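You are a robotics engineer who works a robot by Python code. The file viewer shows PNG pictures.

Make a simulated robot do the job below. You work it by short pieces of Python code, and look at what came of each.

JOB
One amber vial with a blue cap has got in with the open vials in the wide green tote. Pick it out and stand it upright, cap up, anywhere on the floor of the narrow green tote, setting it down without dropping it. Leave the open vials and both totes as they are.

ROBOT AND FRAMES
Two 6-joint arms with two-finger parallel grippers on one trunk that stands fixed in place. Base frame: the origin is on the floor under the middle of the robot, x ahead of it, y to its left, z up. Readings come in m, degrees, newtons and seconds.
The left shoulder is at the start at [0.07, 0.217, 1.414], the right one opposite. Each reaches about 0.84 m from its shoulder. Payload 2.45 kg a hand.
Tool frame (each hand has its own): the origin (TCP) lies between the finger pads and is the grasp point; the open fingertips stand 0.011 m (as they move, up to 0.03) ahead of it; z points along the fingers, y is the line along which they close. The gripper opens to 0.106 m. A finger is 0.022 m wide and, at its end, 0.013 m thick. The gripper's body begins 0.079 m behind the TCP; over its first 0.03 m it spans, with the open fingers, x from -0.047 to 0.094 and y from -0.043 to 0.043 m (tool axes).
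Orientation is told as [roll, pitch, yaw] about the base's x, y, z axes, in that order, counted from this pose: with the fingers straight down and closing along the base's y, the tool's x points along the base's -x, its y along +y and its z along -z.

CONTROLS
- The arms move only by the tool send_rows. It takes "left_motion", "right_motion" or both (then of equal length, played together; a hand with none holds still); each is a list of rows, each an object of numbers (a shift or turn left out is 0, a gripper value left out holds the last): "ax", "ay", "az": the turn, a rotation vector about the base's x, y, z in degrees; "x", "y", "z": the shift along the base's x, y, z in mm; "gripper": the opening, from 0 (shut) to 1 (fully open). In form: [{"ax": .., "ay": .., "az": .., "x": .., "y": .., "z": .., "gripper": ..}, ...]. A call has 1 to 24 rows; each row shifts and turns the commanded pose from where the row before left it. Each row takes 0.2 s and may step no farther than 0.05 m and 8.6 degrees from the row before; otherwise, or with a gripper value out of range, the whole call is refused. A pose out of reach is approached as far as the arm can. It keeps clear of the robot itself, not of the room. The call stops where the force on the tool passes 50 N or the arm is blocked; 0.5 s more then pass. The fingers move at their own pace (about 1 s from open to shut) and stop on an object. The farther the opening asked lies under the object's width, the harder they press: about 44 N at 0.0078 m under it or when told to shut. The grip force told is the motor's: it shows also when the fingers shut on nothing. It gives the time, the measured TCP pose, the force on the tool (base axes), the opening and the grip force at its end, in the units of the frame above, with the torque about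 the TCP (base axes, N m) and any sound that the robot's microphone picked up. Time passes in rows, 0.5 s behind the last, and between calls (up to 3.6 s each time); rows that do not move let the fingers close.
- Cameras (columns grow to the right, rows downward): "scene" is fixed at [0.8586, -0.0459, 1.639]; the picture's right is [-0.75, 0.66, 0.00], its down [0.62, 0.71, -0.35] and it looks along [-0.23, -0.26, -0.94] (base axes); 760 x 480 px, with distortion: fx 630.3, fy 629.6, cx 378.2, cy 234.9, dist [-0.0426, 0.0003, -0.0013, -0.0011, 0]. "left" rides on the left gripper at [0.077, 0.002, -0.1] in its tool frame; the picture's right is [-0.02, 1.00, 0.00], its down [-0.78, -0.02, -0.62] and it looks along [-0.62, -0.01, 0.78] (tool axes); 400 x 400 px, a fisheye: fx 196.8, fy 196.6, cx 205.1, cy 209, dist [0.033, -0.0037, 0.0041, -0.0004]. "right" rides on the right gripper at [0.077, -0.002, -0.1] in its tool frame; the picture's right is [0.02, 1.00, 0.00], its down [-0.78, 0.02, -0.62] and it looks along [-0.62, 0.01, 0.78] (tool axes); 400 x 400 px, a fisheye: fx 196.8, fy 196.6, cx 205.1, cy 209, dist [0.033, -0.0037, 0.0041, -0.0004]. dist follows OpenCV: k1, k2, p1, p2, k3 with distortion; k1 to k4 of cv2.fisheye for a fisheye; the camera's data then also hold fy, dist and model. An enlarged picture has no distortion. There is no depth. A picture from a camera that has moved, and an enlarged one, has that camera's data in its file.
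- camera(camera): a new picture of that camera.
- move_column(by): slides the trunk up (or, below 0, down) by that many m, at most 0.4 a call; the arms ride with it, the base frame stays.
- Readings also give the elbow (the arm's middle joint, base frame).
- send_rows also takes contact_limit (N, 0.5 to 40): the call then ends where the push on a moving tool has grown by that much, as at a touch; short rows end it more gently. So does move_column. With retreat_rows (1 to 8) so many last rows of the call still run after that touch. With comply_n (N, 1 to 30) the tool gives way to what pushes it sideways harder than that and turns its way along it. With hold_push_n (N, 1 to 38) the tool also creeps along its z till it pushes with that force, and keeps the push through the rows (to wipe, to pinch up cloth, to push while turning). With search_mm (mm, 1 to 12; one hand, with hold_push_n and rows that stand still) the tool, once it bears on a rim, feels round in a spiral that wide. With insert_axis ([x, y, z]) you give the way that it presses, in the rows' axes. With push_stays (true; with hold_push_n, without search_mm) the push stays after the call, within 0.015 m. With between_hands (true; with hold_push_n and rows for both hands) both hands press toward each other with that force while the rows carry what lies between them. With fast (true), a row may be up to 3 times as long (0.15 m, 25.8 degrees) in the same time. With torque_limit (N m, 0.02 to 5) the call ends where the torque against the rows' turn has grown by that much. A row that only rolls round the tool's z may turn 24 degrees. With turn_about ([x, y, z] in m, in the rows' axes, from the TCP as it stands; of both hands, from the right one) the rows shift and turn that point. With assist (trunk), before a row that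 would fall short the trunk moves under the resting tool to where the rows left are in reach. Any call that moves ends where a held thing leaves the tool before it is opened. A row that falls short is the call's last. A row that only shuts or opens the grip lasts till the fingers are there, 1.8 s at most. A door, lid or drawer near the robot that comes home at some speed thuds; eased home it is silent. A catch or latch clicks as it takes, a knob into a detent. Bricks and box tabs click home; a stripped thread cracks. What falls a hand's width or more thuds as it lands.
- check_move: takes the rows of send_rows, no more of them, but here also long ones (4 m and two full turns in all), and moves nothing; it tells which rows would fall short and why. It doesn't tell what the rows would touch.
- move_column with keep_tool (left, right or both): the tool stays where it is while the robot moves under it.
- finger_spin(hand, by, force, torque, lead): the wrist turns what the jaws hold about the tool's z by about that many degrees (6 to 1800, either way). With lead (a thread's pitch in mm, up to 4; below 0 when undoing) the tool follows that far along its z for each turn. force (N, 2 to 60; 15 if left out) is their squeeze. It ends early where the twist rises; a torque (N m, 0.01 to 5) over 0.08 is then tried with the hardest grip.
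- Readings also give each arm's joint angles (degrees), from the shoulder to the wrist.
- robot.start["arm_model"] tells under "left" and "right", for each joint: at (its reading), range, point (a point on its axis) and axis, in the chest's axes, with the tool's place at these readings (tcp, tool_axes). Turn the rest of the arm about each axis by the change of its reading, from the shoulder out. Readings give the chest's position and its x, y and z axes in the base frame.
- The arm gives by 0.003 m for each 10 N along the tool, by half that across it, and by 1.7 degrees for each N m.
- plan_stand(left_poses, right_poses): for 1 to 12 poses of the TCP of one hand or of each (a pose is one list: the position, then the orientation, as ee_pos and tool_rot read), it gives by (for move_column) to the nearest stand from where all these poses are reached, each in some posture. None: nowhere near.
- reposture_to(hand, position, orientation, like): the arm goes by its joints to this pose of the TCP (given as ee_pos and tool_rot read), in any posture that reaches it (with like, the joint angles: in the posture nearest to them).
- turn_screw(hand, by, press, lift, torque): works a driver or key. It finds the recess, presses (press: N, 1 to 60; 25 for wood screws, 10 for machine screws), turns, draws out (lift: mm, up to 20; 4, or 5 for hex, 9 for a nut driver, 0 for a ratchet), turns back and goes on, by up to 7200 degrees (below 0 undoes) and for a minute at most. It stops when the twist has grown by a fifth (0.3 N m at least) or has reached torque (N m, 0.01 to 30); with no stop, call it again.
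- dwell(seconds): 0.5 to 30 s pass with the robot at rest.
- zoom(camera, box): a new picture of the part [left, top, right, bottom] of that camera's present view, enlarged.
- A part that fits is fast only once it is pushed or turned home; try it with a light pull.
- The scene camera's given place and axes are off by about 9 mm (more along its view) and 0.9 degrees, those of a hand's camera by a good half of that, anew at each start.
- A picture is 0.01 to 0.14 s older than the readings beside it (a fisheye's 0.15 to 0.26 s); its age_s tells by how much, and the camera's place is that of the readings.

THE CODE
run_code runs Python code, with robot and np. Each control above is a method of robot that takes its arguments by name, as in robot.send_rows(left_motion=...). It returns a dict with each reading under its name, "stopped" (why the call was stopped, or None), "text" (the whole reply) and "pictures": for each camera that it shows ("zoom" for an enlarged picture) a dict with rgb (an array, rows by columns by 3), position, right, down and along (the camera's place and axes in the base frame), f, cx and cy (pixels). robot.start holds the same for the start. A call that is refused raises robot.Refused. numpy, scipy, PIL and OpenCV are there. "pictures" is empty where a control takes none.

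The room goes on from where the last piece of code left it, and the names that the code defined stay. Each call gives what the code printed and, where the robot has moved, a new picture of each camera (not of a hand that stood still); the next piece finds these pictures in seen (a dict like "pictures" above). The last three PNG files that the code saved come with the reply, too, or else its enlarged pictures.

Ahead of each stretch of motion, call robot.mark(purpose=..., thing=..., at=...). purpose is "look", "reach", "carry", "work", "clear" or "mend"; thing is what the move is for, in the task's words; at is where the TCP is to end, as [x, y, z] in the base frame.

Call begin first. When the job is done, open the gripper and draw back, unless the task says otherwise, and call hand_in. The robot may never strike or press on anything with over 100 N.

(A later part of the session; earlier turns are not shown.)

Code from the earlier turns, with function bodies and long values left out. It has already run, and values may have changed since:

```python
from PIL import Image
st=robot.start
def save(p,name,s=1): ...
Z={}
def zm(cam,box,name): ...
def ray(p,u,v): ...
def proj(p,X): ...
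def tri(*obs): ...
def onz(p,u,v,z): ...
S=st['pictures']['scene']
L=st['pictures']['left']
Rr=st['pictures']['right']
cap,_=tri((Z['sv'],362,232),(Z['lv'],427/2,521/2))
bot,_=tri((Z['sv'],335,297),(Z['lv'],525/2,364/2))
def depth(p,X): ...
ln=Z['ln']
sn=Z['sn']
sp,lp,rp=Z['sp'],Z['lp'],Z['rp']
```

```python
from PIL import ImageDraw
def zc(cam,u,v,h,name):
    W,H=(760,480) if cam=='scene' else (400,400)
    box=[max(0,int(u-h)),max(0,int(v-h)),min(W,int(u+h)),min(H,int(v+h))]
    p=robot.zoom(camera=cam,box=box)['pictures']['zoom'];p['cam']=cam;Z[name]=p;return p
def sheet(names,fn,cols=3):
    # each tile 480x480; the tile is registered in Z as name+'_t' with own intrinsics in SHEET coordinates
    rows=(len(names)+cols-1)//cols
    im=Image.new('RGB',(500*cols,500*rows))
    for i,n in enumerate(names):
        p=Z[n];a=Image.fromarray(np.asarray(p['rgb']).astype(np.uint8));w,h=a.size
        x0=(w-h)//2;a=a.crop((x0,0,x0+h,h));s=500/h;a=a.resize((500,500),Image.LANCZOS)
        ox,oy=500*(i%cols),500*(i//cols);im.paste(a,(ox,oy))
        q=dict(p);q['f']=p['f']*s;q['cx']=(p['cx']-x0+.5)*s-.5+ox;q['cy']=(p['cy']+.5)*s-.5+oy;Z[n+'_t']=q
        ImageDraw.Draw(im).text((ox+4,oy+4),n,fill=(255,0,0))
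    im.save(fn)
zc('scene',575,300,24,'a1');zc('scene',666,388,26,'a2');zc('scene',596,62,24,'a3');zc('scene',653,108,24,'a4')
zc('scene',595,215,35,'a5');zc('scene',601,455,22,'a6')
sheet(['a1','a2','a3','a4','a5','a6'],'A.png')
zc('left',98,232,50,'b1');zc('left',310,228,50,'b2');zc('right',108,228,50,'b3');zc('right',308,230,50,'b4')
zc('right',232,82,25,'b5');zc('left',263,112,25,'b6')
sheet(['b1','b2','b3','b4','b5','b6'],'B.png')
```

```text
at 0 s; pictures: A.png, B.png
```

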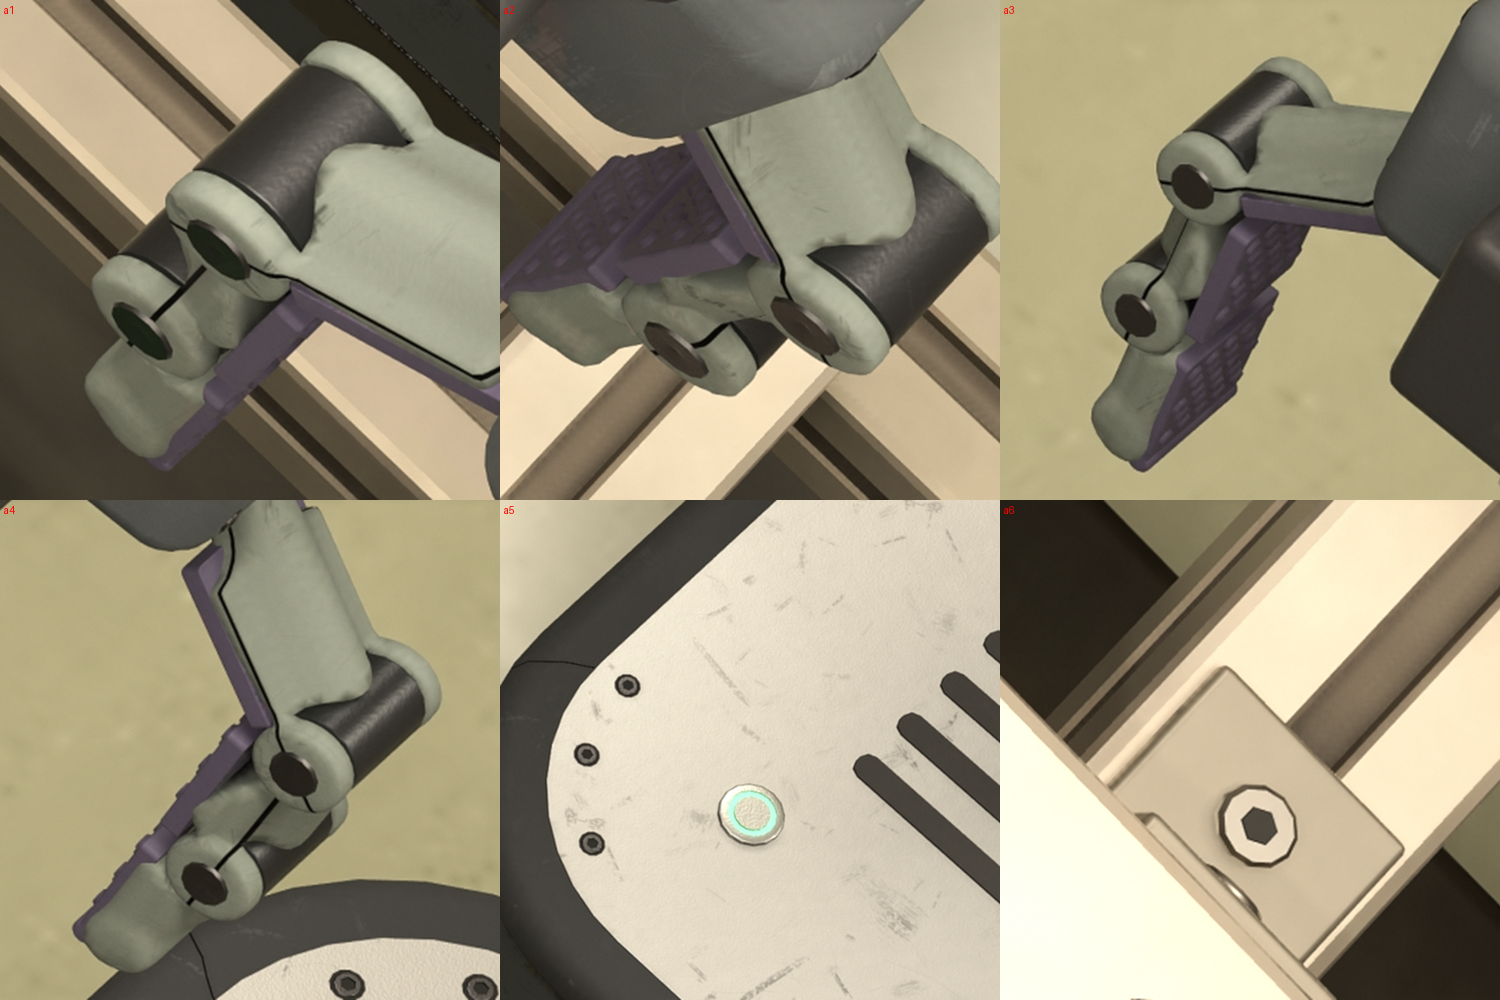

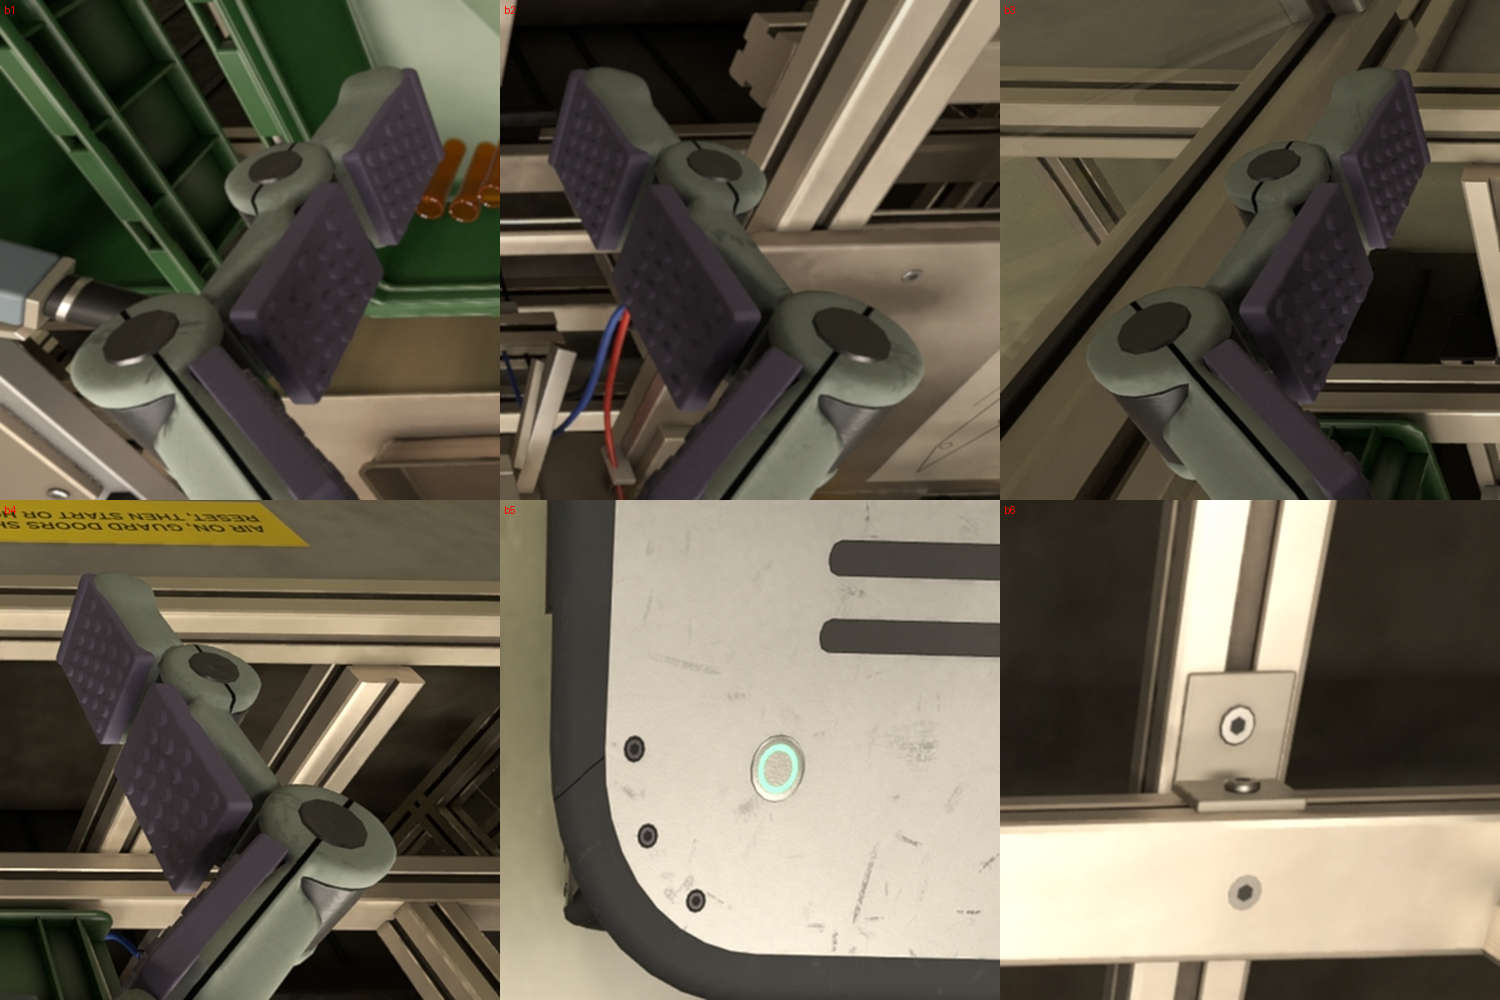

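```python
from scipy.spatial.transform import Rotation as Ro
from scipy.optimize import least_squares
R0=np.diag([-1.,1,-1])
def Rtool(rpy): return Ro.from_euler('xyz',rpy,degrees=True).as_matrix()@R0
def rpy_of(R): return Ro.from_matrix(R@R0.T).as_euler('xyz',degrees=True)
for n in ['sw','sn','sv','sn2','sl','sr','sp']: Z[n]['cam']='scene'
for n in ['lw','ln','lv','lp']: Z[n]['cam']='left'
Z['rp']['cam']='right'
Z['S']=dict(S,cam='scene');Z['L']=dict(L,cam='left');Z['R']=dict(Rr,cam='right')
CAL={c:np.zeros(6) for c in ['scene','left','right']}
def cor(p,cal=None):
    if isinstance(p,str): p=Z[p]
    c=(cal or CAL)[p['cam']];M=np.array([p['right'],p['down'],p['along']]).T
    M2=M@Ro.from_rotvec(c[3:]).as_matrix();q=dict(p);q['position']=p['position']+M@c[:3]
    q['right'],q['down'],q['along']=M2.T;return q
TL=(np.array(st['left_ee_pos']),Rtool(st['left_tool_rot']));TR=(np.array(st['right_ee_pos']),Rtool(st['right_tool_rot']))
# (pic,u,v,toolpose,feature,sx,sy)
FO=[('a1_t',141,333,TL,0,-1,-1),('a1_t',217,251,TL,1,-1,-1),('a1_t',167,470,TL,2,-1,-1),
('a2_t',675,353,TL,0,-1,1),('a2_t',804,327,TL,1,-1,1),
('a3_t',1135,315,TR,0,-1,-1),('a3_t',1191,187,TR,1,-1,-1),('a3_t',1146,470,TR,2,-1,-1),
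('a4_t',204,884,TR,0,-1,1),('a4_t',292,775,TR,1,-1,1),('a4_t',73,932,TR,2,-1,1),
('b1_t',275,166,TL,0,1,-1),('b1_t',141,336,TL,1,1,-1),('b1_t',415,69,TL,2,1,-1),
('b2_t',715,165,TL,0,1,1),('b2_t',852,333,TL,1,1,1),('b2_t',572,70,TL,2,1,1),
('b3_t',1274,164,TR,0,1,-1),('b3_t',1154,329,TR,1,1,-1),('b3_t',1409,71,TR,2,1,-1),
('b4_t',214,667,TR,0,1,1),('b4_t',332,826,TR,1,1,1),('b4_t',83,575,TR,2,1,1)]
WP={'cap':[('sv',362,232),('lv',427/2,521/2)],'bot':[('sv',335,297),('lv',525/2,364/2)],
'led':[('a5_t',752,813),('b5_t',777,768)],'sc1':[('a5_t',627,685),('b5_t',634,748)],'sc3':[('a5_t',592,843),('b5_t',696,901)],
'brk':[('a6_t',1259,825),('b6_t',1238,725)],
'bolt':[('sn',188,247),('ln',488/2.5,903/2.5)],'bolt2':[('sn',81,118),('ln',230/2.5,908/2.5)],
'slotA':[('sn',491,219),('ln',567/2.5,507/2.5)],'slotB':[('sn',381,100),('ln',256/2.5,514/2.5)],'slotC':[('sn',416,285),('ln',667/2.5,637/2.5)],'slotD':[('sn',305,160),('ln',393/2.5,642/2.5)],'slotW':[('sn',586,330),('ln',820/2.5,507/2.5)],
'postF':[('sp',597/2,630/2),('lp',545/2.5,516/2.5)],'postB':[('sp',540/2,678/2),('lp',598/2.5,622/2.5)],
'doorB':[('sp',716/2,587/2),('lp',490/2.5,338/2.5)],'doorB2':[('sp',657/2,553/2),('lp',440/2.5,360/2.5)],
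'railE':[('sp',597/2,714/2),('lp',640/2.5,618/2.5),('rp',783/2.5,783/2.5)],'railE2':[('sp',650/2,770/2),('lp',712/2.5,614/2.5),('rp',860/2.5,784/2.5)]}
VL=[('sp',455/2,0,413/2,855/2),('sp',597/2,630/2,727/2,0),('sp',657/2,553/2,785/2,0),('lp',545/2.5,516/2.5,0,298/2.5),('lp',440/2.5,360/2.5,0,132/2.5)]
EQ=[('cap','bot',0,.0005),('cap','bot',1,.0005)]+[('slotA',k,2,.001) for k in ['slotB','slotC','slotD']]+[('postF','postB',2,.001),('railE','railE2',2,.001),('sc1','sc3',2,.0005)]
def BA(show=True):
    global CAL,PT,FT
    names=list(WP)
    x0=np.r_[np.zeros(18),[.013,.063,-.018,.015,.066,-.047,.011,.053,.011],np.concatenate([tri(*[(Z[o[0]],o[1],o[2]) for o in WP[n]])[0] for n in names])]
    def un(x): return dict(scene=x[:6],left=x[6:12],right=x[12:18]),x[18:27].reshape(3,3),dict(zip(names,x[27:].reshape(-1,3)))
    loc={}
    def lray(n,u,v):
        k=(n,u,v)
        if k not in loc:
            p=Z[n];M=np.array([p['right'],p['down'],p['along']]).T;loc[k]=(M,np.linalg.solve(M,ray(p,u,v)[1]))
        return loc[k]
    def res(x,lab=None):
        cal,F,P=un(x);r=[];RC={c:Ro.from_rotvec(cal[c][3:]).as_matrix() for c in cal}
        def rr(n,u,v):
            M,d=lray(n,u,v);c=Z[n]['cam'];return Z[n]['position']+M@cal[c][:3],M@RC[c]@d
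        def ob(n,u,v,X,s0,l):
            o,d=rr(n,u,v);D=np.linalg.norm(X-o);e=np.cross(X-o,d);s=np.hypot(s0,D*(0.0007 if Z[n]['cam']=='scene' else 0.002))
            if lab is not None: lab.append((l,n,round(np.linalg.norm(e)*1000,1)))
            return e/s
        for c in cal:
            k=1 if c=='scene' else .55
            r+= [cal[c][:3]/(np.array([.005,.005,.008])*k),cal[c][3:]/np.radians(.6*k)]
        r.append((F[2]-[.011,.053,.011])/.001)
        for n,u,v,T,f,sx,sy in FO: r.append(ob(n,u,v,T[0]+T[1]@(F[f]*[sx,sy,1]),.0004,f))
        for k in names:
            for o in WP[k]: r.append(ob(*o,P[k],.0004,k))
        for n,a,b,c,d in VL:
            nn=np.cross(rr(n,a,b)[1],rr(n,c,d)[1]);r.append([nn[2]/np.linalg.norm(nn)/.003])
        for a,b,i,s in EQ: r.append([(P[a][i]-P[b][i])/s])
        return np.concatenate(r)
    s=least_squares(res,x0,loss='soft_l1',x_scale=0.01);CAL,FT,PT=un(s.x);lab=[];res(s.x,lab)
    C=np.sqrt(np.diag(np.linalg.inv(s.jac.T@s.jac)))
    if show:
        for c in CAL: print(c,(CAL[c][:3]*1000).round(1),np.degrees(CAL[c][3:]).round(2))
        print(FT.round(4))
        for i,k in enumerate(names): print(k,PT[k].round(4),(C[27+3*i:30+3*i]*1000).round(1))
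        print([l for l in lab if l[2]>1.0],s.cost)
BA()
```

```text
scene [-1.6  4.5  5.1] [-0.13 -0.81  1.37]
left [ 0.8 -0.7 -2.7] [-0.07  0.36  0.46]
right [-0.8 -1.4 -9.5] [-0.08  0.03  0.19]
[[ 0.0122  0.0654 -0.0195]
 [ 0.0121  0.0661 -0.0514]
 [ 0.0109  0.0532  0.011 ]]
cap [ 0.6994 -0.1177  0.6544] [1.3 0.9 3. ]
bot [ 0.6994 -0.1177  0.5716] [1.3 0.9 3.7]
led [ 0.1456 -0.1168  0.2457] [2.7 1.5 7.1]
sc1 [ 0.1405 -0.1753  0.2446] [2.7 1.4 6.7]
sc3 [ 0.1918 -0.1453  0.2446] [2.4 1.5 6.7]
brk [0.6026 0.1862 0.5269] [1.4 2.2 5.7]
bolt [ 0.917  -0.5064  0.7939] [1.8 2.8 2.9]
bolt2 [ 0.9171 -0.6656  0.7934] [1.8 3.6 3.3]
slotA [ 0.7032 -0.3951  0.6927] [1.3 1.9 2.7]
slotB [ 0.7016 -0.5596  0.6929] [1.4 2.5 2.8]
slotC [ 0.7931 -0.393   0.6926] [1.5 2.  2.7]
slotD [ 0.7922 -0.5594  0.6927] [1.6 2.7 2.8]
slotW [ 0.7087 -0.2597  0.6898] [1.3 1.4 2.8]
postF [ 0.3881 -0.3795  0.5039] [1.9 1.9 4.5]
postB [ 0.4296 -0.3798  0.5039] [1.8 1.9 4.5]
doorB [ 0.3351 -0.349   0.5241] [2.5 2.1 5.4]
doorB2 [ 0.338  -0.3871  0.5135] [2.4 2.3 5.3]
railE [ 0.429  -0.3417  0.5185] [1.3 1.3 2.6]
railE2 [ 0.43   -0.2996  0.518 ] [1.2 1.3 2.6]
[('slotA', 'ln', np.float64(1.9)), ('slotD', 'ln', np.float64(2.1)), ('postF', 'lp', np.float64(1.3)), ('railE', 'lp', np.float64(1.7)), ('railE2', 'sp', np.float64(1.2))] 18.525274359809686
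at 0 s; pictures: none, as the robot has not moved
```

```python
def intool(p,T):
    q=dict(p);q['position']=T[1].T@(p['position']-T[0])
    for k in ['right','down','along']: q[k]=T[1].T@p[k]
    return q
zc('scene',640,335,50,'c1');zc('scene',645,50,50,'c2');zc('scene',705,290,55,'c3')
zc('scene',300,145,35,'c4');zc('scene',340,195,35,'c5');zc('scene',412,275,35,'c6')
sheet(['c1','c2','c3','c4','c5','c6'],'C.png')
AM=st['arm_model']
CH=np.array(st['chest position']);CA=np.array(st['chest axes']).T
def fk(q,hand='right'):
    m=AM[hand];R=np.eye(3);t=np.zeros(3);pts=[];axs=[]
    for i in range(7):
        p=np.array(m['point'][i]);a=np.array(m['axis'][i]);pts.append(R@p+t);axs.append(R@a)
        if np.linalg.norm(a)<.5: continue
        Ri=Ro.from_rotvec(a/np.linalg.norm(a)*np.radians(q[i]-m['at'][i])).as_matrix()
        t=t+R@(p-Ri@p);R=R@Ri
    return R@np.array(m['tcp'])+t,R@np.array(m['tool_axes']).T,np.array(pts),np.array(axs)
def ik(P,R,h,q0,hand='right'):
    m=AM[hand];rg=np.array(m['range']);idx=[0,1,3,4,5,6];c=np.array([CH[0],CH[1],h])
    def f(x):
        q=np.zeros(7);q[idx]=x;p,Rq,_,_=fk(q,hand)
        return np.r_[(c+CA@p-P)*1000,np.degrees(Ro.from_matrix(CA@Rq@R.T).as_rotvec())*3]
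    s=least_squares(f,np.clip(np.array(q0,float)[idx],rg[idx,0]+.01,rg[idx,1]-.01),bounds=(rg[idx,0],rg[idx,1]))
    q=np.zeros(7);q[idx]=s.x;pts=fk(q,hand)[2]
    return q,np.linalg.norm(s.fun),c+pts@CA.T
def Rlean(th,psi,camtop=True):
    th,psi=np.radians([th,psi]);hd=np.array([np.cos(psi),np.sin(psi),0]);up=np.array([0,0,1.])
    z=np.sin(th)*hd-np.cos(th)*up;x=np.cos(th)*hd+np.sin(th)*up
    if not camtop: x=-x
    return np.array([x,np.cross(z,x),z]).T
np.set_printoptions(suppress=True,precision=4,linewidth=160)
for th in (25,30,35,40):
  for psi in (-40,-55,-70):
    for h in (1.0,1.08):
        q,e,pts=ik(np.array([0.69,-0.465,0.65]),Rlean(th,psi),h,[50,10,0,30,30,-30,90])
        print(th,psi,h,q.round(0),round(e,1),'elb',pts[3].round(3),'wr',pts[5].round(3))
```

```text
25 -40 1.0 [ 72.  25.   0.   2.  20. -54. 172.] 65.7 elb [ 0.336 -0.344  0.947] wr [ 0.608 -0.482  0.84 ]
25 -40 1.08 [ 63.  24.   0.   2.  26. -41. 172.] 57.4 elb [ 0.327 -0.336  0.984] wr [ 0.583 -0.467  0.835]
25 -55 1.0 [ 71.  27.   0.   2.  28. -51. 172.] 103.7 elb [ 0.33  -0.352  0.94 ] wr [ 0.595 -0.5    0.827]
25 -55 1.08 [ 61.  25.   0.   2.  37. -37. 172.] 92.9 elb [ 0.321 -0.342  0.976] wr [ 0.568 -0.479  0.818]
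25 -70 1.0 [ 72.  16.   0.   2. 162.  55.  62.] 25.0 elb [ 0.353 -0.296  0.942] wr [ 0.644 -0.383  0.83 ]
25 -70 1.08 [ 62.  15.   0.  10. 164.  55.  64.] 21.6 elb [ 0.338 -0.292  0.971] wr [ 0.626 -0.375  0.848]
30 -40 1.0 [ 72.  25.   0.   2.  20. -51. 172.] 68.9 elb [ 0.336 -0.342  0.944] wr [ 0.608 -0.48   0.834]
30 -40 1.08 [ 62.  23.   0.   2.  27. -37. 172.] 57.4 elb [ 0.326 -0.334  0.98 ] wr [ 0.581 -0.463  0.826]
30 -55 1.0 [ 70.  27.   0.   2.  28. -48. 172.] 105.9 elb [ 0.33  -0.35   0.937] wr [ 0.595 -0.496  0.821]
30 -55 1.08 [ 60.  15.   0.  11. 163.  50.  51.] 4.3 elb [ 0.335 -0.293  0.964] wr [ 0.622 -0.376  0.838]
30 -70 1.0 [ 72.  14.   0.   2. 156.  55.  67.] 20.1 elb [ 0.354 -0.289  0.939] wr [ 0.646 -0.369  0.825]
30 -70 1.08 [ 61.  14.   0.  11. 158.  54.  68.] 17.8 elb [ 0.337 -0.286  0.965] wr [ 0.626 -0.361  0.84 ]
35 -40 1.0 [ 71.  25.   0.   2.  21. -47. 172.] 73.2 elb [ 0.335 -0.341  0.94 ] wr [ 0.607 -0.477  0.827]
35 -40 1.08 [ 61.  23.   0.   2.  27. -32. 172.] 58.5 elb [ 0.325 -0.332  0.975] wr [ 0.578 -0.458  0.816]
35 -55 1.0 [ 72.  14.   0.   2. 155.  55.  54.] 19.7 elb [ 0.355 -0.288  0.941] wr [ 0.648 -0.366  0.828]
35 -55 1.08 [ 64.  14.   0.   3. 154.  44.  59.] 0.0 elb [ 0.343 -0.287  0.979] wr [ 0.619 -0.363  0.828]
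35 -70 1.0 [ 71.  13.   0.   2. 150.  55.  71.] 16.8 elb [ 0.355 -0.283  0.936] wr [ 0.647 -0.354  0.817]
35 -70 1.08 [ 60.  12.   0.  11. 151.  53.  73.] 14.9 elb [ 0.337 -0.28   0.96 ] wr [ 0.625 -0.348  0.83 ]
40 -40 1.0 [ 70.  24.   0.   2.  21. -43. 172.] 78.4 elb [ 0.335 -0.34   0.936] wr [ 0.605 -0.474  0.818]
40 -40 1.08 [ 63.  15.   0.   2. 158.  35.  44.] 18.7 elb [ 0.339 -0.293  0.975] wr [ 0.609 -0.377  0.816]
40 -55 1.0 [ 71.  13.   0.   2. 149.  54.  60.] 25.4 elb [ 0.355 -0.281  0.936] wr [ 0.648 -0.351  0.817]
40 -55 1.08 [ 63.  12.   0.   2. 146.  42.  67.] 4.0 elb [ 0.343 -0.281  0.975] wr [ 0.616 -0.351  0.816]
40 -70 1.0 [ 70.  11.   0.   2. 143.  55.  76.] 14.9 elb [ 0.355 -0.276  0.931] wr [ 0.648 -0.34   0.808]
40 -70 1.08 [ 59.  11.   0.  11. 144.  52.  78.] 13.1 elb [ 0.336 -0.273  0.955] wr [ 0.623 -0.335  0.819]
at 0 s; pictures: C.png
```

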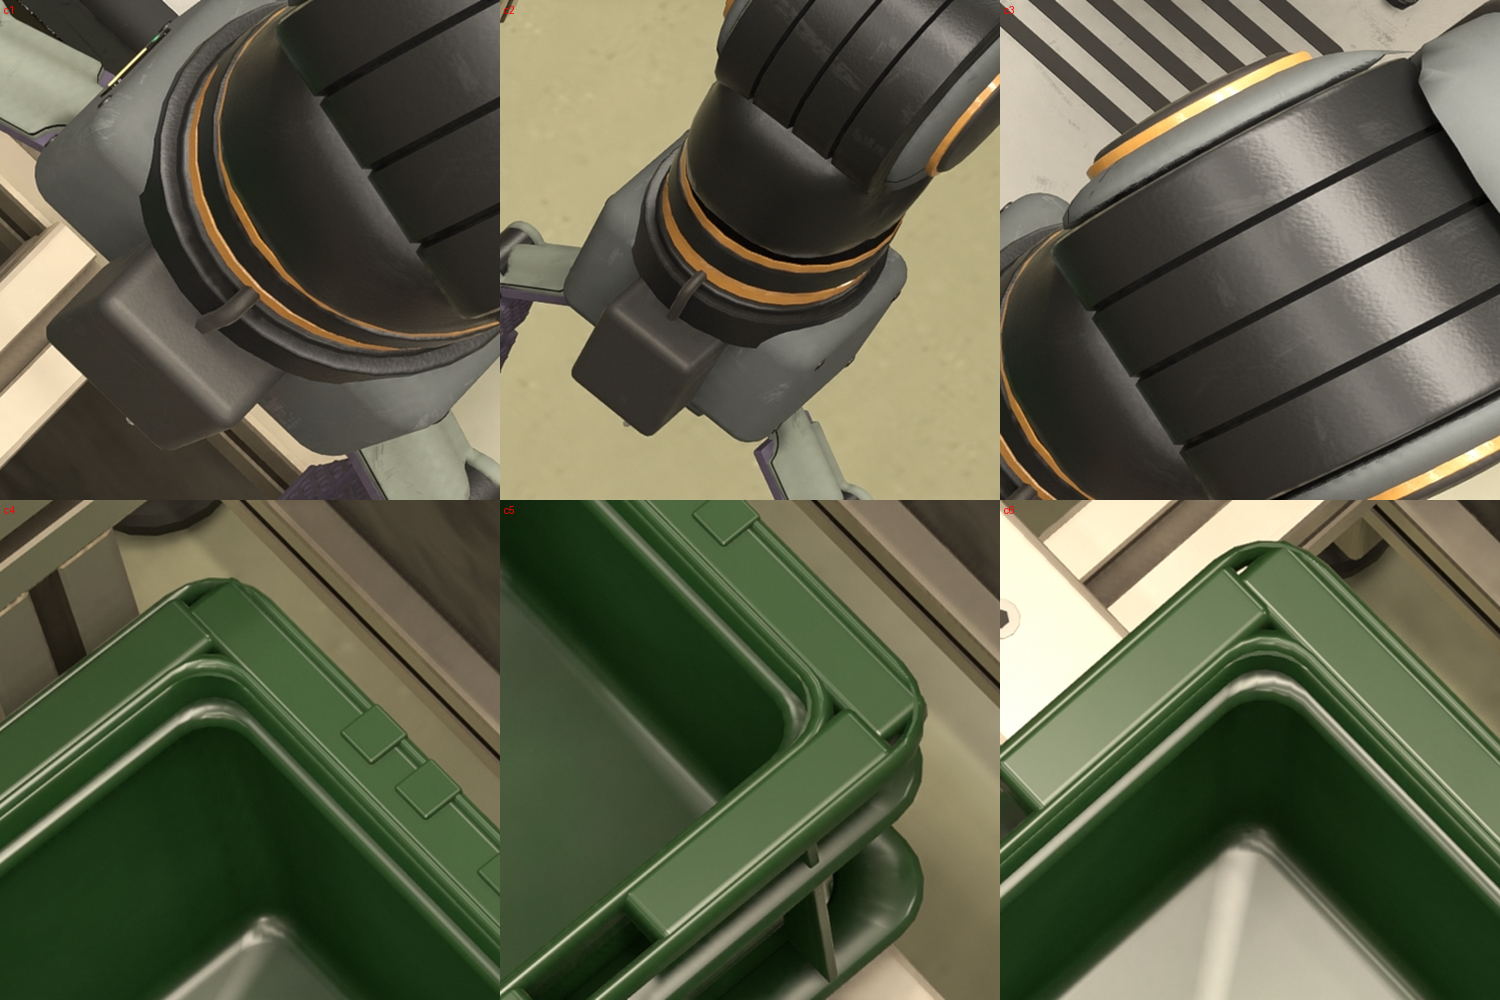

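```python
c1=intool(cor('c1_t'),TL);c2=intool(cor('c2_t'),TR)
for n,a,b in [('box top -y',(105,295),(600,323)),('box top +y',(225,415),(686,377)),('box bot -y',(48,333),(572,372)),('box bot +y',(167,449),(650,435)),('tiny',(129,421),(626,424)),('cable',(200,324),(673,314)),('body -y',(36,175),(565,295)),('body +y',(325,455),(745,441))]:
    print(n,tri((c1,*a),(c2,*b)))
zr=0.6927
for n,a in [('c4_t',(212,640)),('c4_t',(175,603)),('c5_t',(846,711)),('c5_t',(886,750)),('c5_t',(630,897)),('c5_t',(668,935)),('c5_t',(914,700)),('c6_t',(1267,610)),('c6_t',(1228,570))]:
    print(n,a,onz(cor(n),*a,zr))
print('floor corners',onz(cor('c4_t'),268,935,.572),onz(cor('c6_t'),1250,845,.572),onz(cor('sw'),608,310,.572),onz(cor('sw'),152,353,.572),onz(cor('sn'),220,320,.572))
print('wide rim',onz(cor('sw'),655,297,.69),onz(cor('sw'),105,338,.69))
for n,a,b in [('plate corner',(303,231),(465,800)),('cable end',(259,147),(323,722)),('cable bend',(347,192),(410,720)),('cable cam',(349,214),(460,750)),('cam corner',(327,232),(478,775)),('cam corner2',(363,214),(500,720)),('ring',(354,318),(657,808))]:
    print(n,tri((cor('sn'),*a),(cor('ln'),b[0]/2.5,b[1]/2.5)))
# wrist housing width
_,_,pl,al=fk(st['left_joint angles'],'left');W=CH+CA@pl[5];ax=CA@al[5]
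for s in (-.055,-.05,-.045,-.04,0,.04,.045,.05,.055): print(s,proj(cor('S'),W+s*ax).round(1)*2)
for th in (25,30,35,40):
  for psi in (-40,-55,-70):
    for h in (1.0,1.06):
        q,e,pts=ik(np.array([0.69,-0.465,0.65]),Rlean(th,psi),h,[50,10,0,30,-30,-50,-120])
        print(th,psi,h,q.round(0),round(e,1),'elb',pts[3].round(3),'wr',pts[5].round(3))
```

```text
box top -y (array([-0.0402, -0.0151, -0.1101]), [0.0013, 0.0013])
box top +y (array([-0.042 ,  0.0141, -0.1156]), [0.0001, 0.0001])
box bot -y (array([-0.0457, -0.0148, -0.0912]), [0.0001, 0.0001])
box bot +y (array([-0.0454,  0.0148, -0.0903]), [0.0001, 0.0001])
tiny (array([-0.0457,  0.007 , -0.0878]), [0.0002, 0.0002])
cable (array([-0.0361, -0.0005, -0.1252]), [0.0005, 0.0005])
body -y (array([-0.0214, -0.0359, -0.0847]), [0.0002, 0.0002])
body +y (array([-0.024 ,  0.0353, -0.0877]), [0.0006, 0.0006])
c4_t (212, 640) [ 0.6199 -0.553   0.6927]
c4_t (175, 603) [ 0.62   -0.5669  0.6927]
c5_t (846, 711) [ 0.6205 -0.4011  0.6927]
c5_t (886, 750) [ 0.6202 -0.3875  0.6927]
c5_t (630, 897) [ 0.6868 -0.3998  0.6927]
c5_t (668, 935) [ 0.6865 -0.3869  0.6927]
c5_t (914, 700) [ 0.6072 -0.3925  0.6927]
c6_t (1267, 610) [ 0.6252 -0.251   0.6927]
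c6_t (1228, 570) [ 0.6251 -0.2636  0.6927]
floor corners [ 0.6342 -0.5403  0.572 ] [ 0.6394 -0.2363  0.572 ] [0.6424 0.0029 0.572 ] [ 0.9575 -0.2356  0.572 ] [ 0.9526 -0.5424  0.572 ]
wide rim [0.633  0.0151 0.69  ] [ 0.9666 -0.2475  0.69  ]
plate corner (array([ 0.8366, -0.4626,  0.7819]), [0.0036, 0.0036])
cable end (array([ 0.8166, -0.575 ,  0.737 ]), [0.0026, 0.0026])
cable bend (array([ 0.7884, -0.4713,  0.7668]), [0.0016, 0.0016])
cable cam (array([ 0.8015, -0.4484,  0.7763]), [0.0001, 0.0001])
cam corner (array([ 0.8226, -0.4506,  0.7762]), [0.003, 0.003])
cam corner2 (array([ 0.7949, -0.4448,  0.7588]), [0.0048, 0.0048])
ring (array([ 0.8536, -0.3748,  0.7756]), [0.0004, 0.0004])
-0.055 [1504.6  726. ]
-0.05 [1496.6  714. ]
-0.045 [1488.6  702. ]
-0.04 [1480.6  690. ]
0 [1418.  597.]
0.04 [1358.   508.2]
0.045 [1350.6  497.4]
0.05 [1343.4  486.6]
0.055 [1336.2  476. ]
25 -40 1.0 [  52.   20.    0.   41.    1.  -72. -154.] 0.0 elb [ 0.309 -0.317  0.85 ] wr [ 0.62  -0.406  0.847]
25 -40 1.06 [  56.   18.    0.   23.   -1.  -58. -153.] 0.0 elb [ 0.322 -0.309  0.928] wr [ 0.62  -0.406  0.847]
25 -55 1.0 [  58.   17.    0.   32.   -8.  -72. -137.] 0.0 elb [ 0.326 -0.304  0.873] wr [ 0.637 -0.39   0.847]
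25 -55 1.06 [  63.   16.    0.   11.  -11.  -55. -134.] 5.4 elb [ 0.339 -0.299  0.958] wr [ 0.629 -0.388  0.847]
25 -70 1.0 [  69.   15.    0.   11.  -17.  -66. -119.] 4.4 elb [ 0.35  -0.294  0.927] wr [ 0.652 -0.378  0.847]
25 -70 1.06 [  63.   15.    0.   11.  -16.  -58. -117.] 16.5 elb [ 0.341 -0.293  0.958] wr [ 0.634 -0.375  0.848]
30 -40 1.0 [  46.   20.    0.   49.   -0.  -70. -151.] 0.0 elb [ 0.293 -0.317  0.828] wr [ 0.607 -0.395  0.838]
30 -40 1.06 [  48.   18.    0.   36.   -2.  -59. -150.] 0.0 elb [ 0.3   -0.309  0.892] wr [ 0.607 -0.395  0.838]
30 -55 1.0 [  52.   17.    0.   41.  -11.  -72. -135.] 0.0 elb [ 0.313 -0.301  0.848] wr [ 0.628 -0.376  0.838]
30 -55 1.06 [  58.   15.    0.   19.  -15.  -57. -131.] 0.0 elb [ 0.329 -0.294  0.932] wr [ 0.628 -0.376  0.838]
30 -70 1.0 [  66.   14.    0.   15.  -21.  -67. -116.] 0.0 elb [ 0.347 -0.287  0.911] wr [ 0.653 -0.363  0.838]
30 -70 1.06 [  63.   14.    0.   11.  -22.  -57. -112.] 12.5 elb [ 0.341 -0.286  0.954] wr [ 0.634 -0.362  0.839]
35 -40 1.0 [  42.   19.    0.   55.   -3.  -68. -149.] 0.0 elb [ 0.279 -0.315  0.81 ] wr [ 0.595 -0.385  0.828]
35 -40 1.06 [  42.   18.    0.   43.   -5.  -57. -147.] 0.0 elb [ 0.283 -0.307  0.871] wr [ 0.595 -0.385  0.828]
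35 -55 1.0 [  48.   16.    0.   46.  -15.  -70. -132.] 0.0 elb [ 0.302 -0.297  0.829] wr [ 0.619 -0.363  0.828]
35 -55 1.06 [  50.   14.    0.   31.  -18.  -58. -128.] 0.0 elb [ 0.312 -0.29   0.9  ] wr [ 0.619 -0.363  0.828]
35 -70 1.0 [  59.   13.    0.   27.  -25.  -70. -115.] 0.0 elb [ 0.334 -0.282  0.876] wr [ 0.647 -0.348  0.828]
35 -70 1.06 [  62.   12.    0.   11.  -29.  -56. -108.] 9.3 elb [ 0.341 -0.279  0.949] wr [ 0.633 -0.348  0.829]
40 -40 1.0 [  38.   19.    0.   60.   -6.  -64. -146.] 0.0 elb [ 0.266 -0.314  0.796] wr [ 0.583 -0.375  0.816]
40 -40 1.06 [  38.   17.    0.   48.   -9.  -54. -144.] 0.0 elb [ 0.27  -0.305  0.856] wr [ 0.583 -0.375  0.816]
40 -55 1.0 [  44.   15.    0.   51.  -19.  -68. -130.] 0.0 elb [ 0.292 -0.292  0.814] wr [ 0.61  -0.351  0.816]
40 -55 1.06 [  46.   14.    0.   37.  -23.  -57. -124.] 0.0 elb [ 0.3   -0.286  0.881] wr [ 0.61  -0.351  0.816]
40 -70 1.0 [  55.   12.    0.   32.  -30.  -70. -112.] 0.0 elb [ 0.327 -0.276  0.858] wr [ 0.642 -0.334  0.816]
40 -70 1.06 [  61.   11.    0.   11.  -35.  -55. -103.] 7.2 elb [ 0.34  -0.273  0.944] wr [ 0.632 -0.334  0.818]
at 0 s; pictures: none, as the robot has not moved
```

```python
GZ=0.019
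def tcp_of(G,R): return np.array(G)-GZ*R[:,2]
for h in (1.014,0.98):
  for G,psis in (([0.699,-0.118,0.648],(-20,-30,-40,-50)),([0.699,-0.118,0.80],(-20,-30,-40,-50)),([0.695,-0.468,0.648],(-65,-72,-80)),([0.695,-0.468,0.80],(-65,-72,-80))):
    for psi in psis:
        R=Rlean(36,psi);q,e,pts=ik(tcp_of(G,R),R,h,[50,0,0,40,-30,-60,-120])
        print(h,G,psi,q.round(0),round(e,1),'elb',pts[3].round(3),'wr',pts[5].round(3))
for P1,th,psi in (([0.56,-0.2,0.80],33,-30),([0.58,-0.19,0.81],36,-30),([0.59,-0.17,0.82],36,-25)):
    for h in (1.414,1.2,1.014):
        q,e,pts=ik(np.array(P1),Rlean(th,psi),h,[20,0,0,60,-30,-60,-120]);print(P1,h,q.round(0),round(e,1),'elb',pts[3].round(3),'wr',pts[5].round(3))
print('left beam',onz(cor('L'),350,88,.77),onz(cor('L'),325,225,.77),'left foot',onz(cor('R'),345,148,0))
```

```text
1.014 [0.699, -0.118, 0.648] -20 [  34.  -19.    0.   68.  -33.  -70. -152.] 0.0 elb [ 0.251 -0.119  0.797] wr [ 0.569 -0.071  0.839]
1.014 [0.699, -0.118, 0.648] -30 [  37.  -21.    0.   61.  -40.  -72. -139.] 0.0 elb [ 0.263 -0.112  0.811] wr [ 0.579 -0.049  0.839]
1.014 [0.699, -0.118, 0.648] -40 [  42.  -21.    0.   53.  -45.  -75. -125.] 0.0 elb [ 0.279 -0.108  0.829] wr [ 0.593 -0.029  0.839]
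1.014 [0.699, -0.118, 0.648] -50 [  50.  -21.    0.   40.  -47.  -78. -111.] 0.0 elb [ 0.301 -0.108  0.858] wr [ 0.61  -0.012  0.839]
1.014 [0.699, -0.118, 0.8] -20 [  45.  -22.    0.   78.  -33.  -90. -159.] 0.0 elb [ 0.286 -0.106  0.838] wr [ 0.569 -0.071  0.991]
1.014 [0.699, -0.118, 0.8] -30 [  48.  -23.    0.   72.  -39.  -91. -148.] 1.4 elb [ 0.293 -0.1    0.851] wr [ 0.58  -0.05   0.992]
1.014 [0.699, -0.118, 0.8] -40 [  52.  -23.    0.   64.  -42.  -93. -136.] 4.8 elb [ 0.305 -0.1    0.871] wr [ 0.598 -0.034  0.993]
1.014 [0.699, -0.118, 0.8] -50 [  58.  -23.    0.   53.  -44.  -96. -123.] 4.5 elb [ 0.318 -0.1    0.894] wr [ 0.615 -0.016  0.993]
1.014 [0.695, -0.468, 0.648] -65 [  53.   13.    0.   38.  -23.  -71. -120.] 0.0 elb [ 0.319 -0.282  0.862] wr [ 0.636 -0.342  0.839]
1.014 [0.695, -0.468, 0.648] -72 [  61.   11.    0.   23.  -28.  -69. -111.] 0.0 elb [ 0.34  -0.275  0.899] wr [ 0.652 -0.336  0.839]
1.014 [0.695, -0.468, 0.648] -80 [  68.   11.    0.   11.  -32.  -67. -100.] 8.8 elb [ 0.352 -0.271  0.931] wr [ 0.657 -0.331  0.84 ]
1.014 [0.695, -0.468, 0.8] -65 [  59.   14.    0.   54.  -21.  -91. -130.] 0.0 elb [ 0.333 -0.289  0.891] wr [ 0.636 -0.342  0.991]
1.014 [0.695, -0.468, 0.8] -72 [  63.   13.    0.   46.  -25.  -91. -123.] 0.0 elb [ 0.343 -0.282  0.911] wr [ 0.652 -0.336  0.991]
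1.014 [0.695, -0.468, 0.8] -80 [  71.   11.    0.   32.  -30.  -90. -114.] 0.0 elb [ 0.355 -0.275  0.945] wr [ 0.671 -0.331  0.991]
0.98 [0.699, -0.118, 0.648] -20 [  35.  -20.    0.   71.  -33.  -75. -154.] 0.0 elb [ 0.256 -0.115  0.769] wr [ 0.569 -0.071  0.839]
0.98 [0.699, -0.118, 0.648] -30 [  38.  -21.    0.   65.  -40.  -77. -141.] 0.0 elb [ 0.266 -0.107  0.782] wr [ 0.579 -0.049  0.839]
0.98 [0.699, -0.118, 0.648] -40 [  43.  -22.    0.   57.  -45.  -79. -128.] 0.0 elb [ 0.28  -0.104  0.799] wr [ 0.593 -0.029  0.839]
0.98 [0.699, -0.118, 0.648] -50 [  50.  -22.    0.   46.  -47.  -82. -115.] 0.0 elb [ 0.3   -0.104  0.825] wr [ 0.61  -0.012  0.839]
0.98 [0.699, -0.118, 0.8] -20 [  48.  -22.    0.   78.  -33.  -94. -160.] 0.0 elb [ 0.297 -0.106  0.819] wr [ 0.569 -0.071  0.991]
0.98 [0.699, -0.118, 0.8] -30 [  51.  -23.    0.   72.  -38.  -95. -149.] 1.6 elb [ 0.303 -0.1    0.832] wr [ 0.58  -0.05   0.992]
0.98 [0.699, -0.118, 0.8] -40 [  56.  -23.    0.   64.  -41.  -97. -137.] 5.0 elb [ 0.314 -0.1    0.852] wr [ 0.598 -0.034  0.994]
0.98 [0.699, -0.118, 0.8] -50 [  61.  -23.    0.   54.  -44.  -99. -125.] 4.6 elb [ 0.325 -0.1    0.876] wr [ 0.615 -0.016  0.993]
0.98 [0.695, -0.468, 0.648] -65 [  52.   13.    0.   44.  -22.  -77. -123.] 0.0 elb [ 0.318 -0.284  0.827] wr [ 0.636 -0.342  0.839]
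0.98 [0.695, -0.468, 0.648] -72 [  58.   12.    0.   34.  -26.  -76. -115.] 0.0 elb [ 0.334 -0.277  0.853] wr [ 0.652 -0.336  0.839]
0.98 [0.695, -0.468, 0.648] -80 [  71.   11.    0.   11.  -32.  -71. -102.] 3.1 elb [ 0.356 -0.271  0.913] wr [ 0.666 -0.331  0.839]
0.98 [0.695, -0.468, 0.8] -65 [  62.   14.    0.   54.  -22.  -94. -132.] 0.0 elb [ 0.34  -0.289  0.873] wr [ 0.636 -0.342  0.991]
0.98 [0.695, -0.468, 0.8] -72 [  67.   13.    0.   46.  -26.  -94. -125.] 0.0 elb [ 0.349 -0.282  0.892] wr [ 0.652 -0.336  0.991]
0.98 [0.695, -0.468, 0.8] -80 [  74.   11.    0.   33.  -30.  -92. -116.] 0.0 elb [ 0.359 -0.275  0.927] wr [ 0.671 -0.331  0.991]
[0.56, -0.2, 0.8] 1.414 [  15.   -8.    0.   51.  -37.  -42. -127.] 0.0 elb [ 0.176 -0.173  1.138] wr [ 0.458 -0.141  0.982]
[0.56, -0.2, 0.8] 1.2 [   8.  -16.    0.   98.  -31.  -77. -153.] 0.0 elb [ 0.14  -0.136  0.921] wr [ 0.458 -0.141  0.982]
[0.56, -0.2, 0.8] 1.014 [  24.  -22.    0.  112.  -39. -103. -166.] 0.0 elb [ 0.211 -0.106  0.775] wr [ 0.458 -0.141  0.982]
[0.58, -0.19, 0.81] 1.414 [  18.  -10.    0.   47.  -43.  -40. -122.] 0.0 elb [ 0.191 -0.167  1.145] wr [ 0.47  -0.126  0.986]
[0.58, -0.19, 0.81] 1.2 [  10.  -18.    0.   95.  -35.  -74. -151.] 0.0 elb [ 0.151 -0.126  0.927] wr [ 0.47  -0.126  0.986]
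[0.58, -0.19, 0.81] 1.014 [  27.  -23.    0.  109.  -40.  -99. -165.] 2.1 elb [ 0.22  -0.1    0.783] wr [ 0.471 -0.129  0.986]
[0.59, -0.17, 0.82] 1.414 [  19.  -11.    0.   48.  -41.  -40. -129.] 0.0 elb [ 0.192 -0.161  1.147] wr [ 0.474 -0.116  0.996]
[0.59, -0.17, 0.82] 1.2 [  12.  -19.    0.   95.  -34.  -73. -157.] 0.0 elb [ 0.157 -0.117  0.932] wr [ 0.474 -0.116  0.996]
[0.59, -0.17, 0.82] 1.014 [  30.  -23.    0.  107.  -37. -100. -168.] 6.5 elb [ 0.231 -0.1    0.791] wr [ 0.478 -0.125  0.998]
left beam [0.5183 0.253  0.77  ] [0.7994 0.2933 0.77  ] left foot [ 0.393   0.5345 -0.    ]
at 0 s; pictures: none, as the robot has not moved
```

```python
from scipy.spatial.transform import Slerp
def prof(n,ramp=4):
    w=np.minimum(1,np.minimum(np.arange(1,n+1),np.arange(n,0,-1))/ramp);return np.cumsum(w)/w.sum()
def bez(pts,s):
    p=[np.array(a,float) for a in pts]
    while len(p)>1: p=[(1-s)*a+s*b for a,b in zip(p[:-1],p[1:])]
    return p[0]
def mkpath(pts,Ra,Rb,n,ramp=4):
    ss=np.linspace(0,1,400);c=np.array([bez(pts,s) for s in ss]);l=np.r_[0,np.cumsum(np.linalg.norm(np.diff(c,axis=0),axis=1))]
    sl=Slerp([0,1],Ro.from_matrix([Ra,Rb]))
    return [(bez(pts,np.interp(s*l[-1],l,ss)),sl(min(s,1)).as_matrix()) for s in prof(n,ramp)]
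def rows_of(P,R,path,g=None):
    out=[]
    for i,(p,r) in enumerate(path):
        d=(p-P)*1000;a=Ro.from_matrix(r@R.T).as_rotvec(degrees=True)
        row=dict(x=float(d[0]),y=float(d[1]),z=float(d[2]),ax=float(a[0]),ay=float(a[1]),az=float(a[2]))
        if g is not None: row['gripper']=float(g[i] if hasattr(g,'__len__') else g)
        out.append(row);P,R=p,r
    return out
def handpts(P,R,w=0.106):
    k=w/2+0.022;tip=0.011 if w>0.1 else 0.03
    pts=[[sx*.0125,sy*k,z] for sx in(-1,1) for sy in(-1,1) for z in(tip,-.02,-.05)]
    pts+=[[x,sy*.02,z] for x in(-.047,.1) for sy in(-1,1) for z in(-.085,-.125)]
    pts+=[[sx*.025,sy*.043,-.079] for sx in(-1,1) for sy in(-1,1)]
    return P+np.array(pts)@R.T
P1=np.array([0.58,-0.205,0.81]);R1=Rlean(36,-30)
pr=mkpath([TR[0],[0.39,-0.185,0.80],P1],TR[1],R1,24,4)
PL=np.array([0.28,0.217,0.97])
pl_=mkpath([TL[0],PL],TL[1],TL[1],24,4)
q=st['right_joint angles']
for p,r in pr:
    q,e,pts=ik(p,r,1.414,q);H=handpts(p,r);i=H[:,1].argmin()
    print(p.round(3),q.round(0),round(e,1),'miny',H[i].round(3),'wr',pts[5].round(3))
rr=rows_of(*TR,pr,g=np.interp(prof(24),[0,1],[1,0.6]));rl=rows_of(*TL,pl_)
print(max(np.linalg.norm([r['ax'],r['ay'],r['az']]) for r in rr))
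print(robot.check_move(left_motion=rl,right_motion=rr)['text'])
```

```text
[ 0.221 -0.21   0.76 ] [-31.  -2.   0.  95.  -2. -65.  -2.] 0.0 miny [ 0.211 -0.285  0.75 ] wr [ 0.222 -0.208  0.977]
[ 0.23  -0.209  0.762] [-29.  -3.   0.  95.  -4. -66.  -5.] 0.0 miny [ 0.224 -0.285  0.753] wr [ 0.232 -0.203  0.979]
[ 0.242 -0.207  0.765] [-27.  -4.   0.  94.  -8. -67.  -9.] 0.0 miny [ 0.243 -0.284  0.758] wr [ 0.245 -0.194  0.982]
[ 0.259 -0.205  0.769] [-24.  -6.   0.  92. -12. -69. -15.] 0.0 miny [ 0.269 -0.281  0.765] wr [ 0.262 -0.184  0.985]
[ 0.276 -0.203  0.772] [-22.  -8.   0.  91. -16. -70. -21.] 0.0 miny [ 0.295 -0.278  0.771] wr [ 0.279 -0.173  0.987]
[ 0.294 -0.202  0.776] [-19.  -9.   0.  89. -20. -70. -27.] 0.0 miny [ 0.321 -0.273  0.777] wr [ 0.294 -0.163  0.989]
[ 0.311 -0.2    0.779] [-17. -11.   0.  87. -24. -70. -33.] 0.0 miny [ 0.347 -0.268  0.783] wr [ 0.308 -0.154  0.991]
[ 0.328 -0.199  0.782] [-14. -12.   0.  85. -27. -70. -39.] 0.0 miny [ 0.372 -0.262  0.788] wr [ 0.322 -0.145  0.992]
[ 0.345 -0.198  0.785] [-12. -13.   0.  83. -31. -69. -44.] 0.0 miny [ 0.294 -0.262  0.889] wr [ 0.334 -0.137  0.993]
[ 0.362 -0.197  0.788] [-10. -13.   0.  81. -33. -69. -50.] 0.0 miny [ 0.32  -0.262  0.895] wr [ 0.346 -0.13   0.993]
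[ 0.38  -0.197  0.79 ] [ -8. -14.   0.  79. -36. -67. -55.] 0.0 miny [ 0.346 -0.262  0.901] wr [ 0.357 -0.124  0.993]
[ 0.397 -0.196  0.793] [ -5. -14.   0.  76. -38. -66. -61.] 0.0 miny [ 0.373 -0.261  0.906] wr [ 0.367 -0.119  0.993]
[ 0.414 -0.196  0.795] [ -3. -14.   0.  74. -40. -64. -66.] 0.0 miny [ 0.399 -0.259  0.911] wr [ 0.377 -0.115  0.993]
[ 0.432 -0.196  0.797] [ -1. -14.   0.  72. -42. -62. -72.] 0.0 miny [ 0.425 -0.256  0.916] wr [ 0.387 -0.112  0.992]
[ 0.449 -0.197  0.799] [  1. -14.   0.  69. -43. -60. -77.] 0.0 miny [ 0.411 -0.257  0.911] wr [ 0.396 -0.111  0.991]
[ 0.467 -0.197  0.801] [  3. -13.   0.  67. -44. -58. -83.] 0.0 miny [ 0.437 -0.257  0.916] wr [ 0.405 -0.111  0.991]
[ 0.484 -0.198  0.803] [  5. -13.   0.  64. -45. -56. -89.] 0.0 miny [ 0.463 -0.256  0.92 ] wr [ 0.414 -0.112  0.99 ]
[ 0.502 -0.199  0.804] [  7. -12.   0.  62. -45. -53. -95.] 0.0 miny [ 0.488 -0.254  0.924] wr [ 0.423 -0.115  0.989]
[ 0.519 -0.2    0.806] [   9.  -12.    0.   59.  -45.  -51. -101.] 0.0 miny [ 0.469 -0.256  0.794] wr [ 0.433 -0.119  0.988]
[ 0.536 -0.201  0.807] [  11.  -11.    0.   57.  -44.  -48. -107.] 0.0 miny [ 0.493 -0.264  0.798] wr [ 0.443 -0.124  0.987]
[ 0.554 -0.202  0.808] [  14.  -10.    0.   53.  -43.  -45. -114.] 0.0 miny [ 0.518 -0.27   0.802] wr [ 0.453 -0.13   0.986]
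[ 0.567 -0.204  0.809] [  16.   -9.    0.   51.  -42.  -43. -119.] 0.0 miny [ 0.537 -0.274  0.805] wr [ 0.461 -0.135  0.986]
[ 0.576 -0.205  0.81 ] [  17.   -8.    0.   49.  -41.  -41. -122.] 0.0 miny [ 0.55  -0.277  0.807] wr [ 0.467 -0.139  0.986]
[ 0.58  -0.205  0.81 ] [  18.   -8.    0.   48.  -41.  -40. -124.] 0.0 miny [ 0.557 -0.278  0.808] wr [ 0.47  -0.141  0.986]
7.210470598559586
left hand would fall short: row 2, 3, 4, 5, 6, 7, 8, 9, 10, 11, 12, 13, 14, 15, 16, 17, 18, 19, 20, 21, 22, 23, 24 (row 2: the arm would meet the robot's body; short by 0.009 m and 0.0 degrees; another posture of the arm reaches the last pose; with assist the robot looks for a place from which the rows are in reach)
right hand would fall short: row 7, 8, 9, 10, 11, 12, 13, 14, 15, 16, 17, 18, 19, 20, 21, 22, 23, 24 (row 7: the arm would meet the robot's body; short by 0.012 m and 5.0 degrees; another posture of the arm reaches the last pose; with assist the robot looks for a place from which the rows are in reach)
at 0 s; pictures: scene
```

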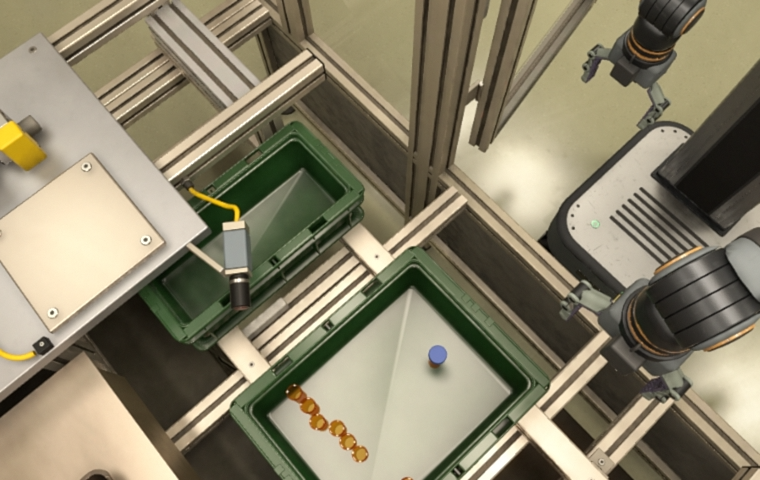

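```python
def fkw(q,h,hand='right'):
    p,R,pts,_=fk(q,hand);c=np.array([CH[0],CH[1],h]);return c+CA@p,CA@R
import re,time
def jpath(qs,hand='right',h=1.4138,step=8):
    out=[]
    for a,b in zip(qs[:-1],qs[1:]):
        a,b=np.array(a,float),np.array(b,float);n=max(1,int(np.ceil(np.abs(b-a).max()/step)))
        out+=[fkw(a+(b-a)*(i+1)/n,h,hand) for i in range(n)]
    return out
for q1 in (0,15,25,35,45,55,65):
    a=[q1,0,0,55,0,-60,0]
    pa=jpath([st['right_joint angles'],a],step=16)
    pb=[fkw([q1,-k,0,55,0,-60,0],1.4138) for k in range(7,24)]
    t=robot.check_move(right_motion=rows_of(*TR,pa+pb))['text']
    m=re.search(r'\(row (\d+): ([^;]*)',t)
    print(q1,(int(m.group(1))-len(pa)+6,m.group(2)) if m else t)
for psi in (-10,-20,-30,-40):
    for z in (0.648,0.80):
        R=Rlean(36,psi);print(psi,z,robot.plan_stand(right_poses=[[*map(float,tcp_of([0.699,-0.118,z],R)),*map(float,rpy_of(R))]])['text'])
```

```text
0 (11, "the arm would meet the robot's body")
15 (10, "the arm would meet the robot's body")
25 (12, "the arm would meet the robot's body")
35 (15, "the arm would meet the robot's body")
45 (18, "the arm would meet the robot's body")
55 (20, "the arm would meet the robot's body")
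65 (22, "the arm would meet the robot's body")
-10 0.648 by: -0.7
-10 0.8 by: -0.5
-20 0.648 by: -0.7
-20 0.8 by: -0.6
-30 0.648 by: -0.7
-30 0.8 by: -0.6
-40 0.648 by: -0.7
-40 0.8 by: -0.6
at 0 s; pictures: scene
```

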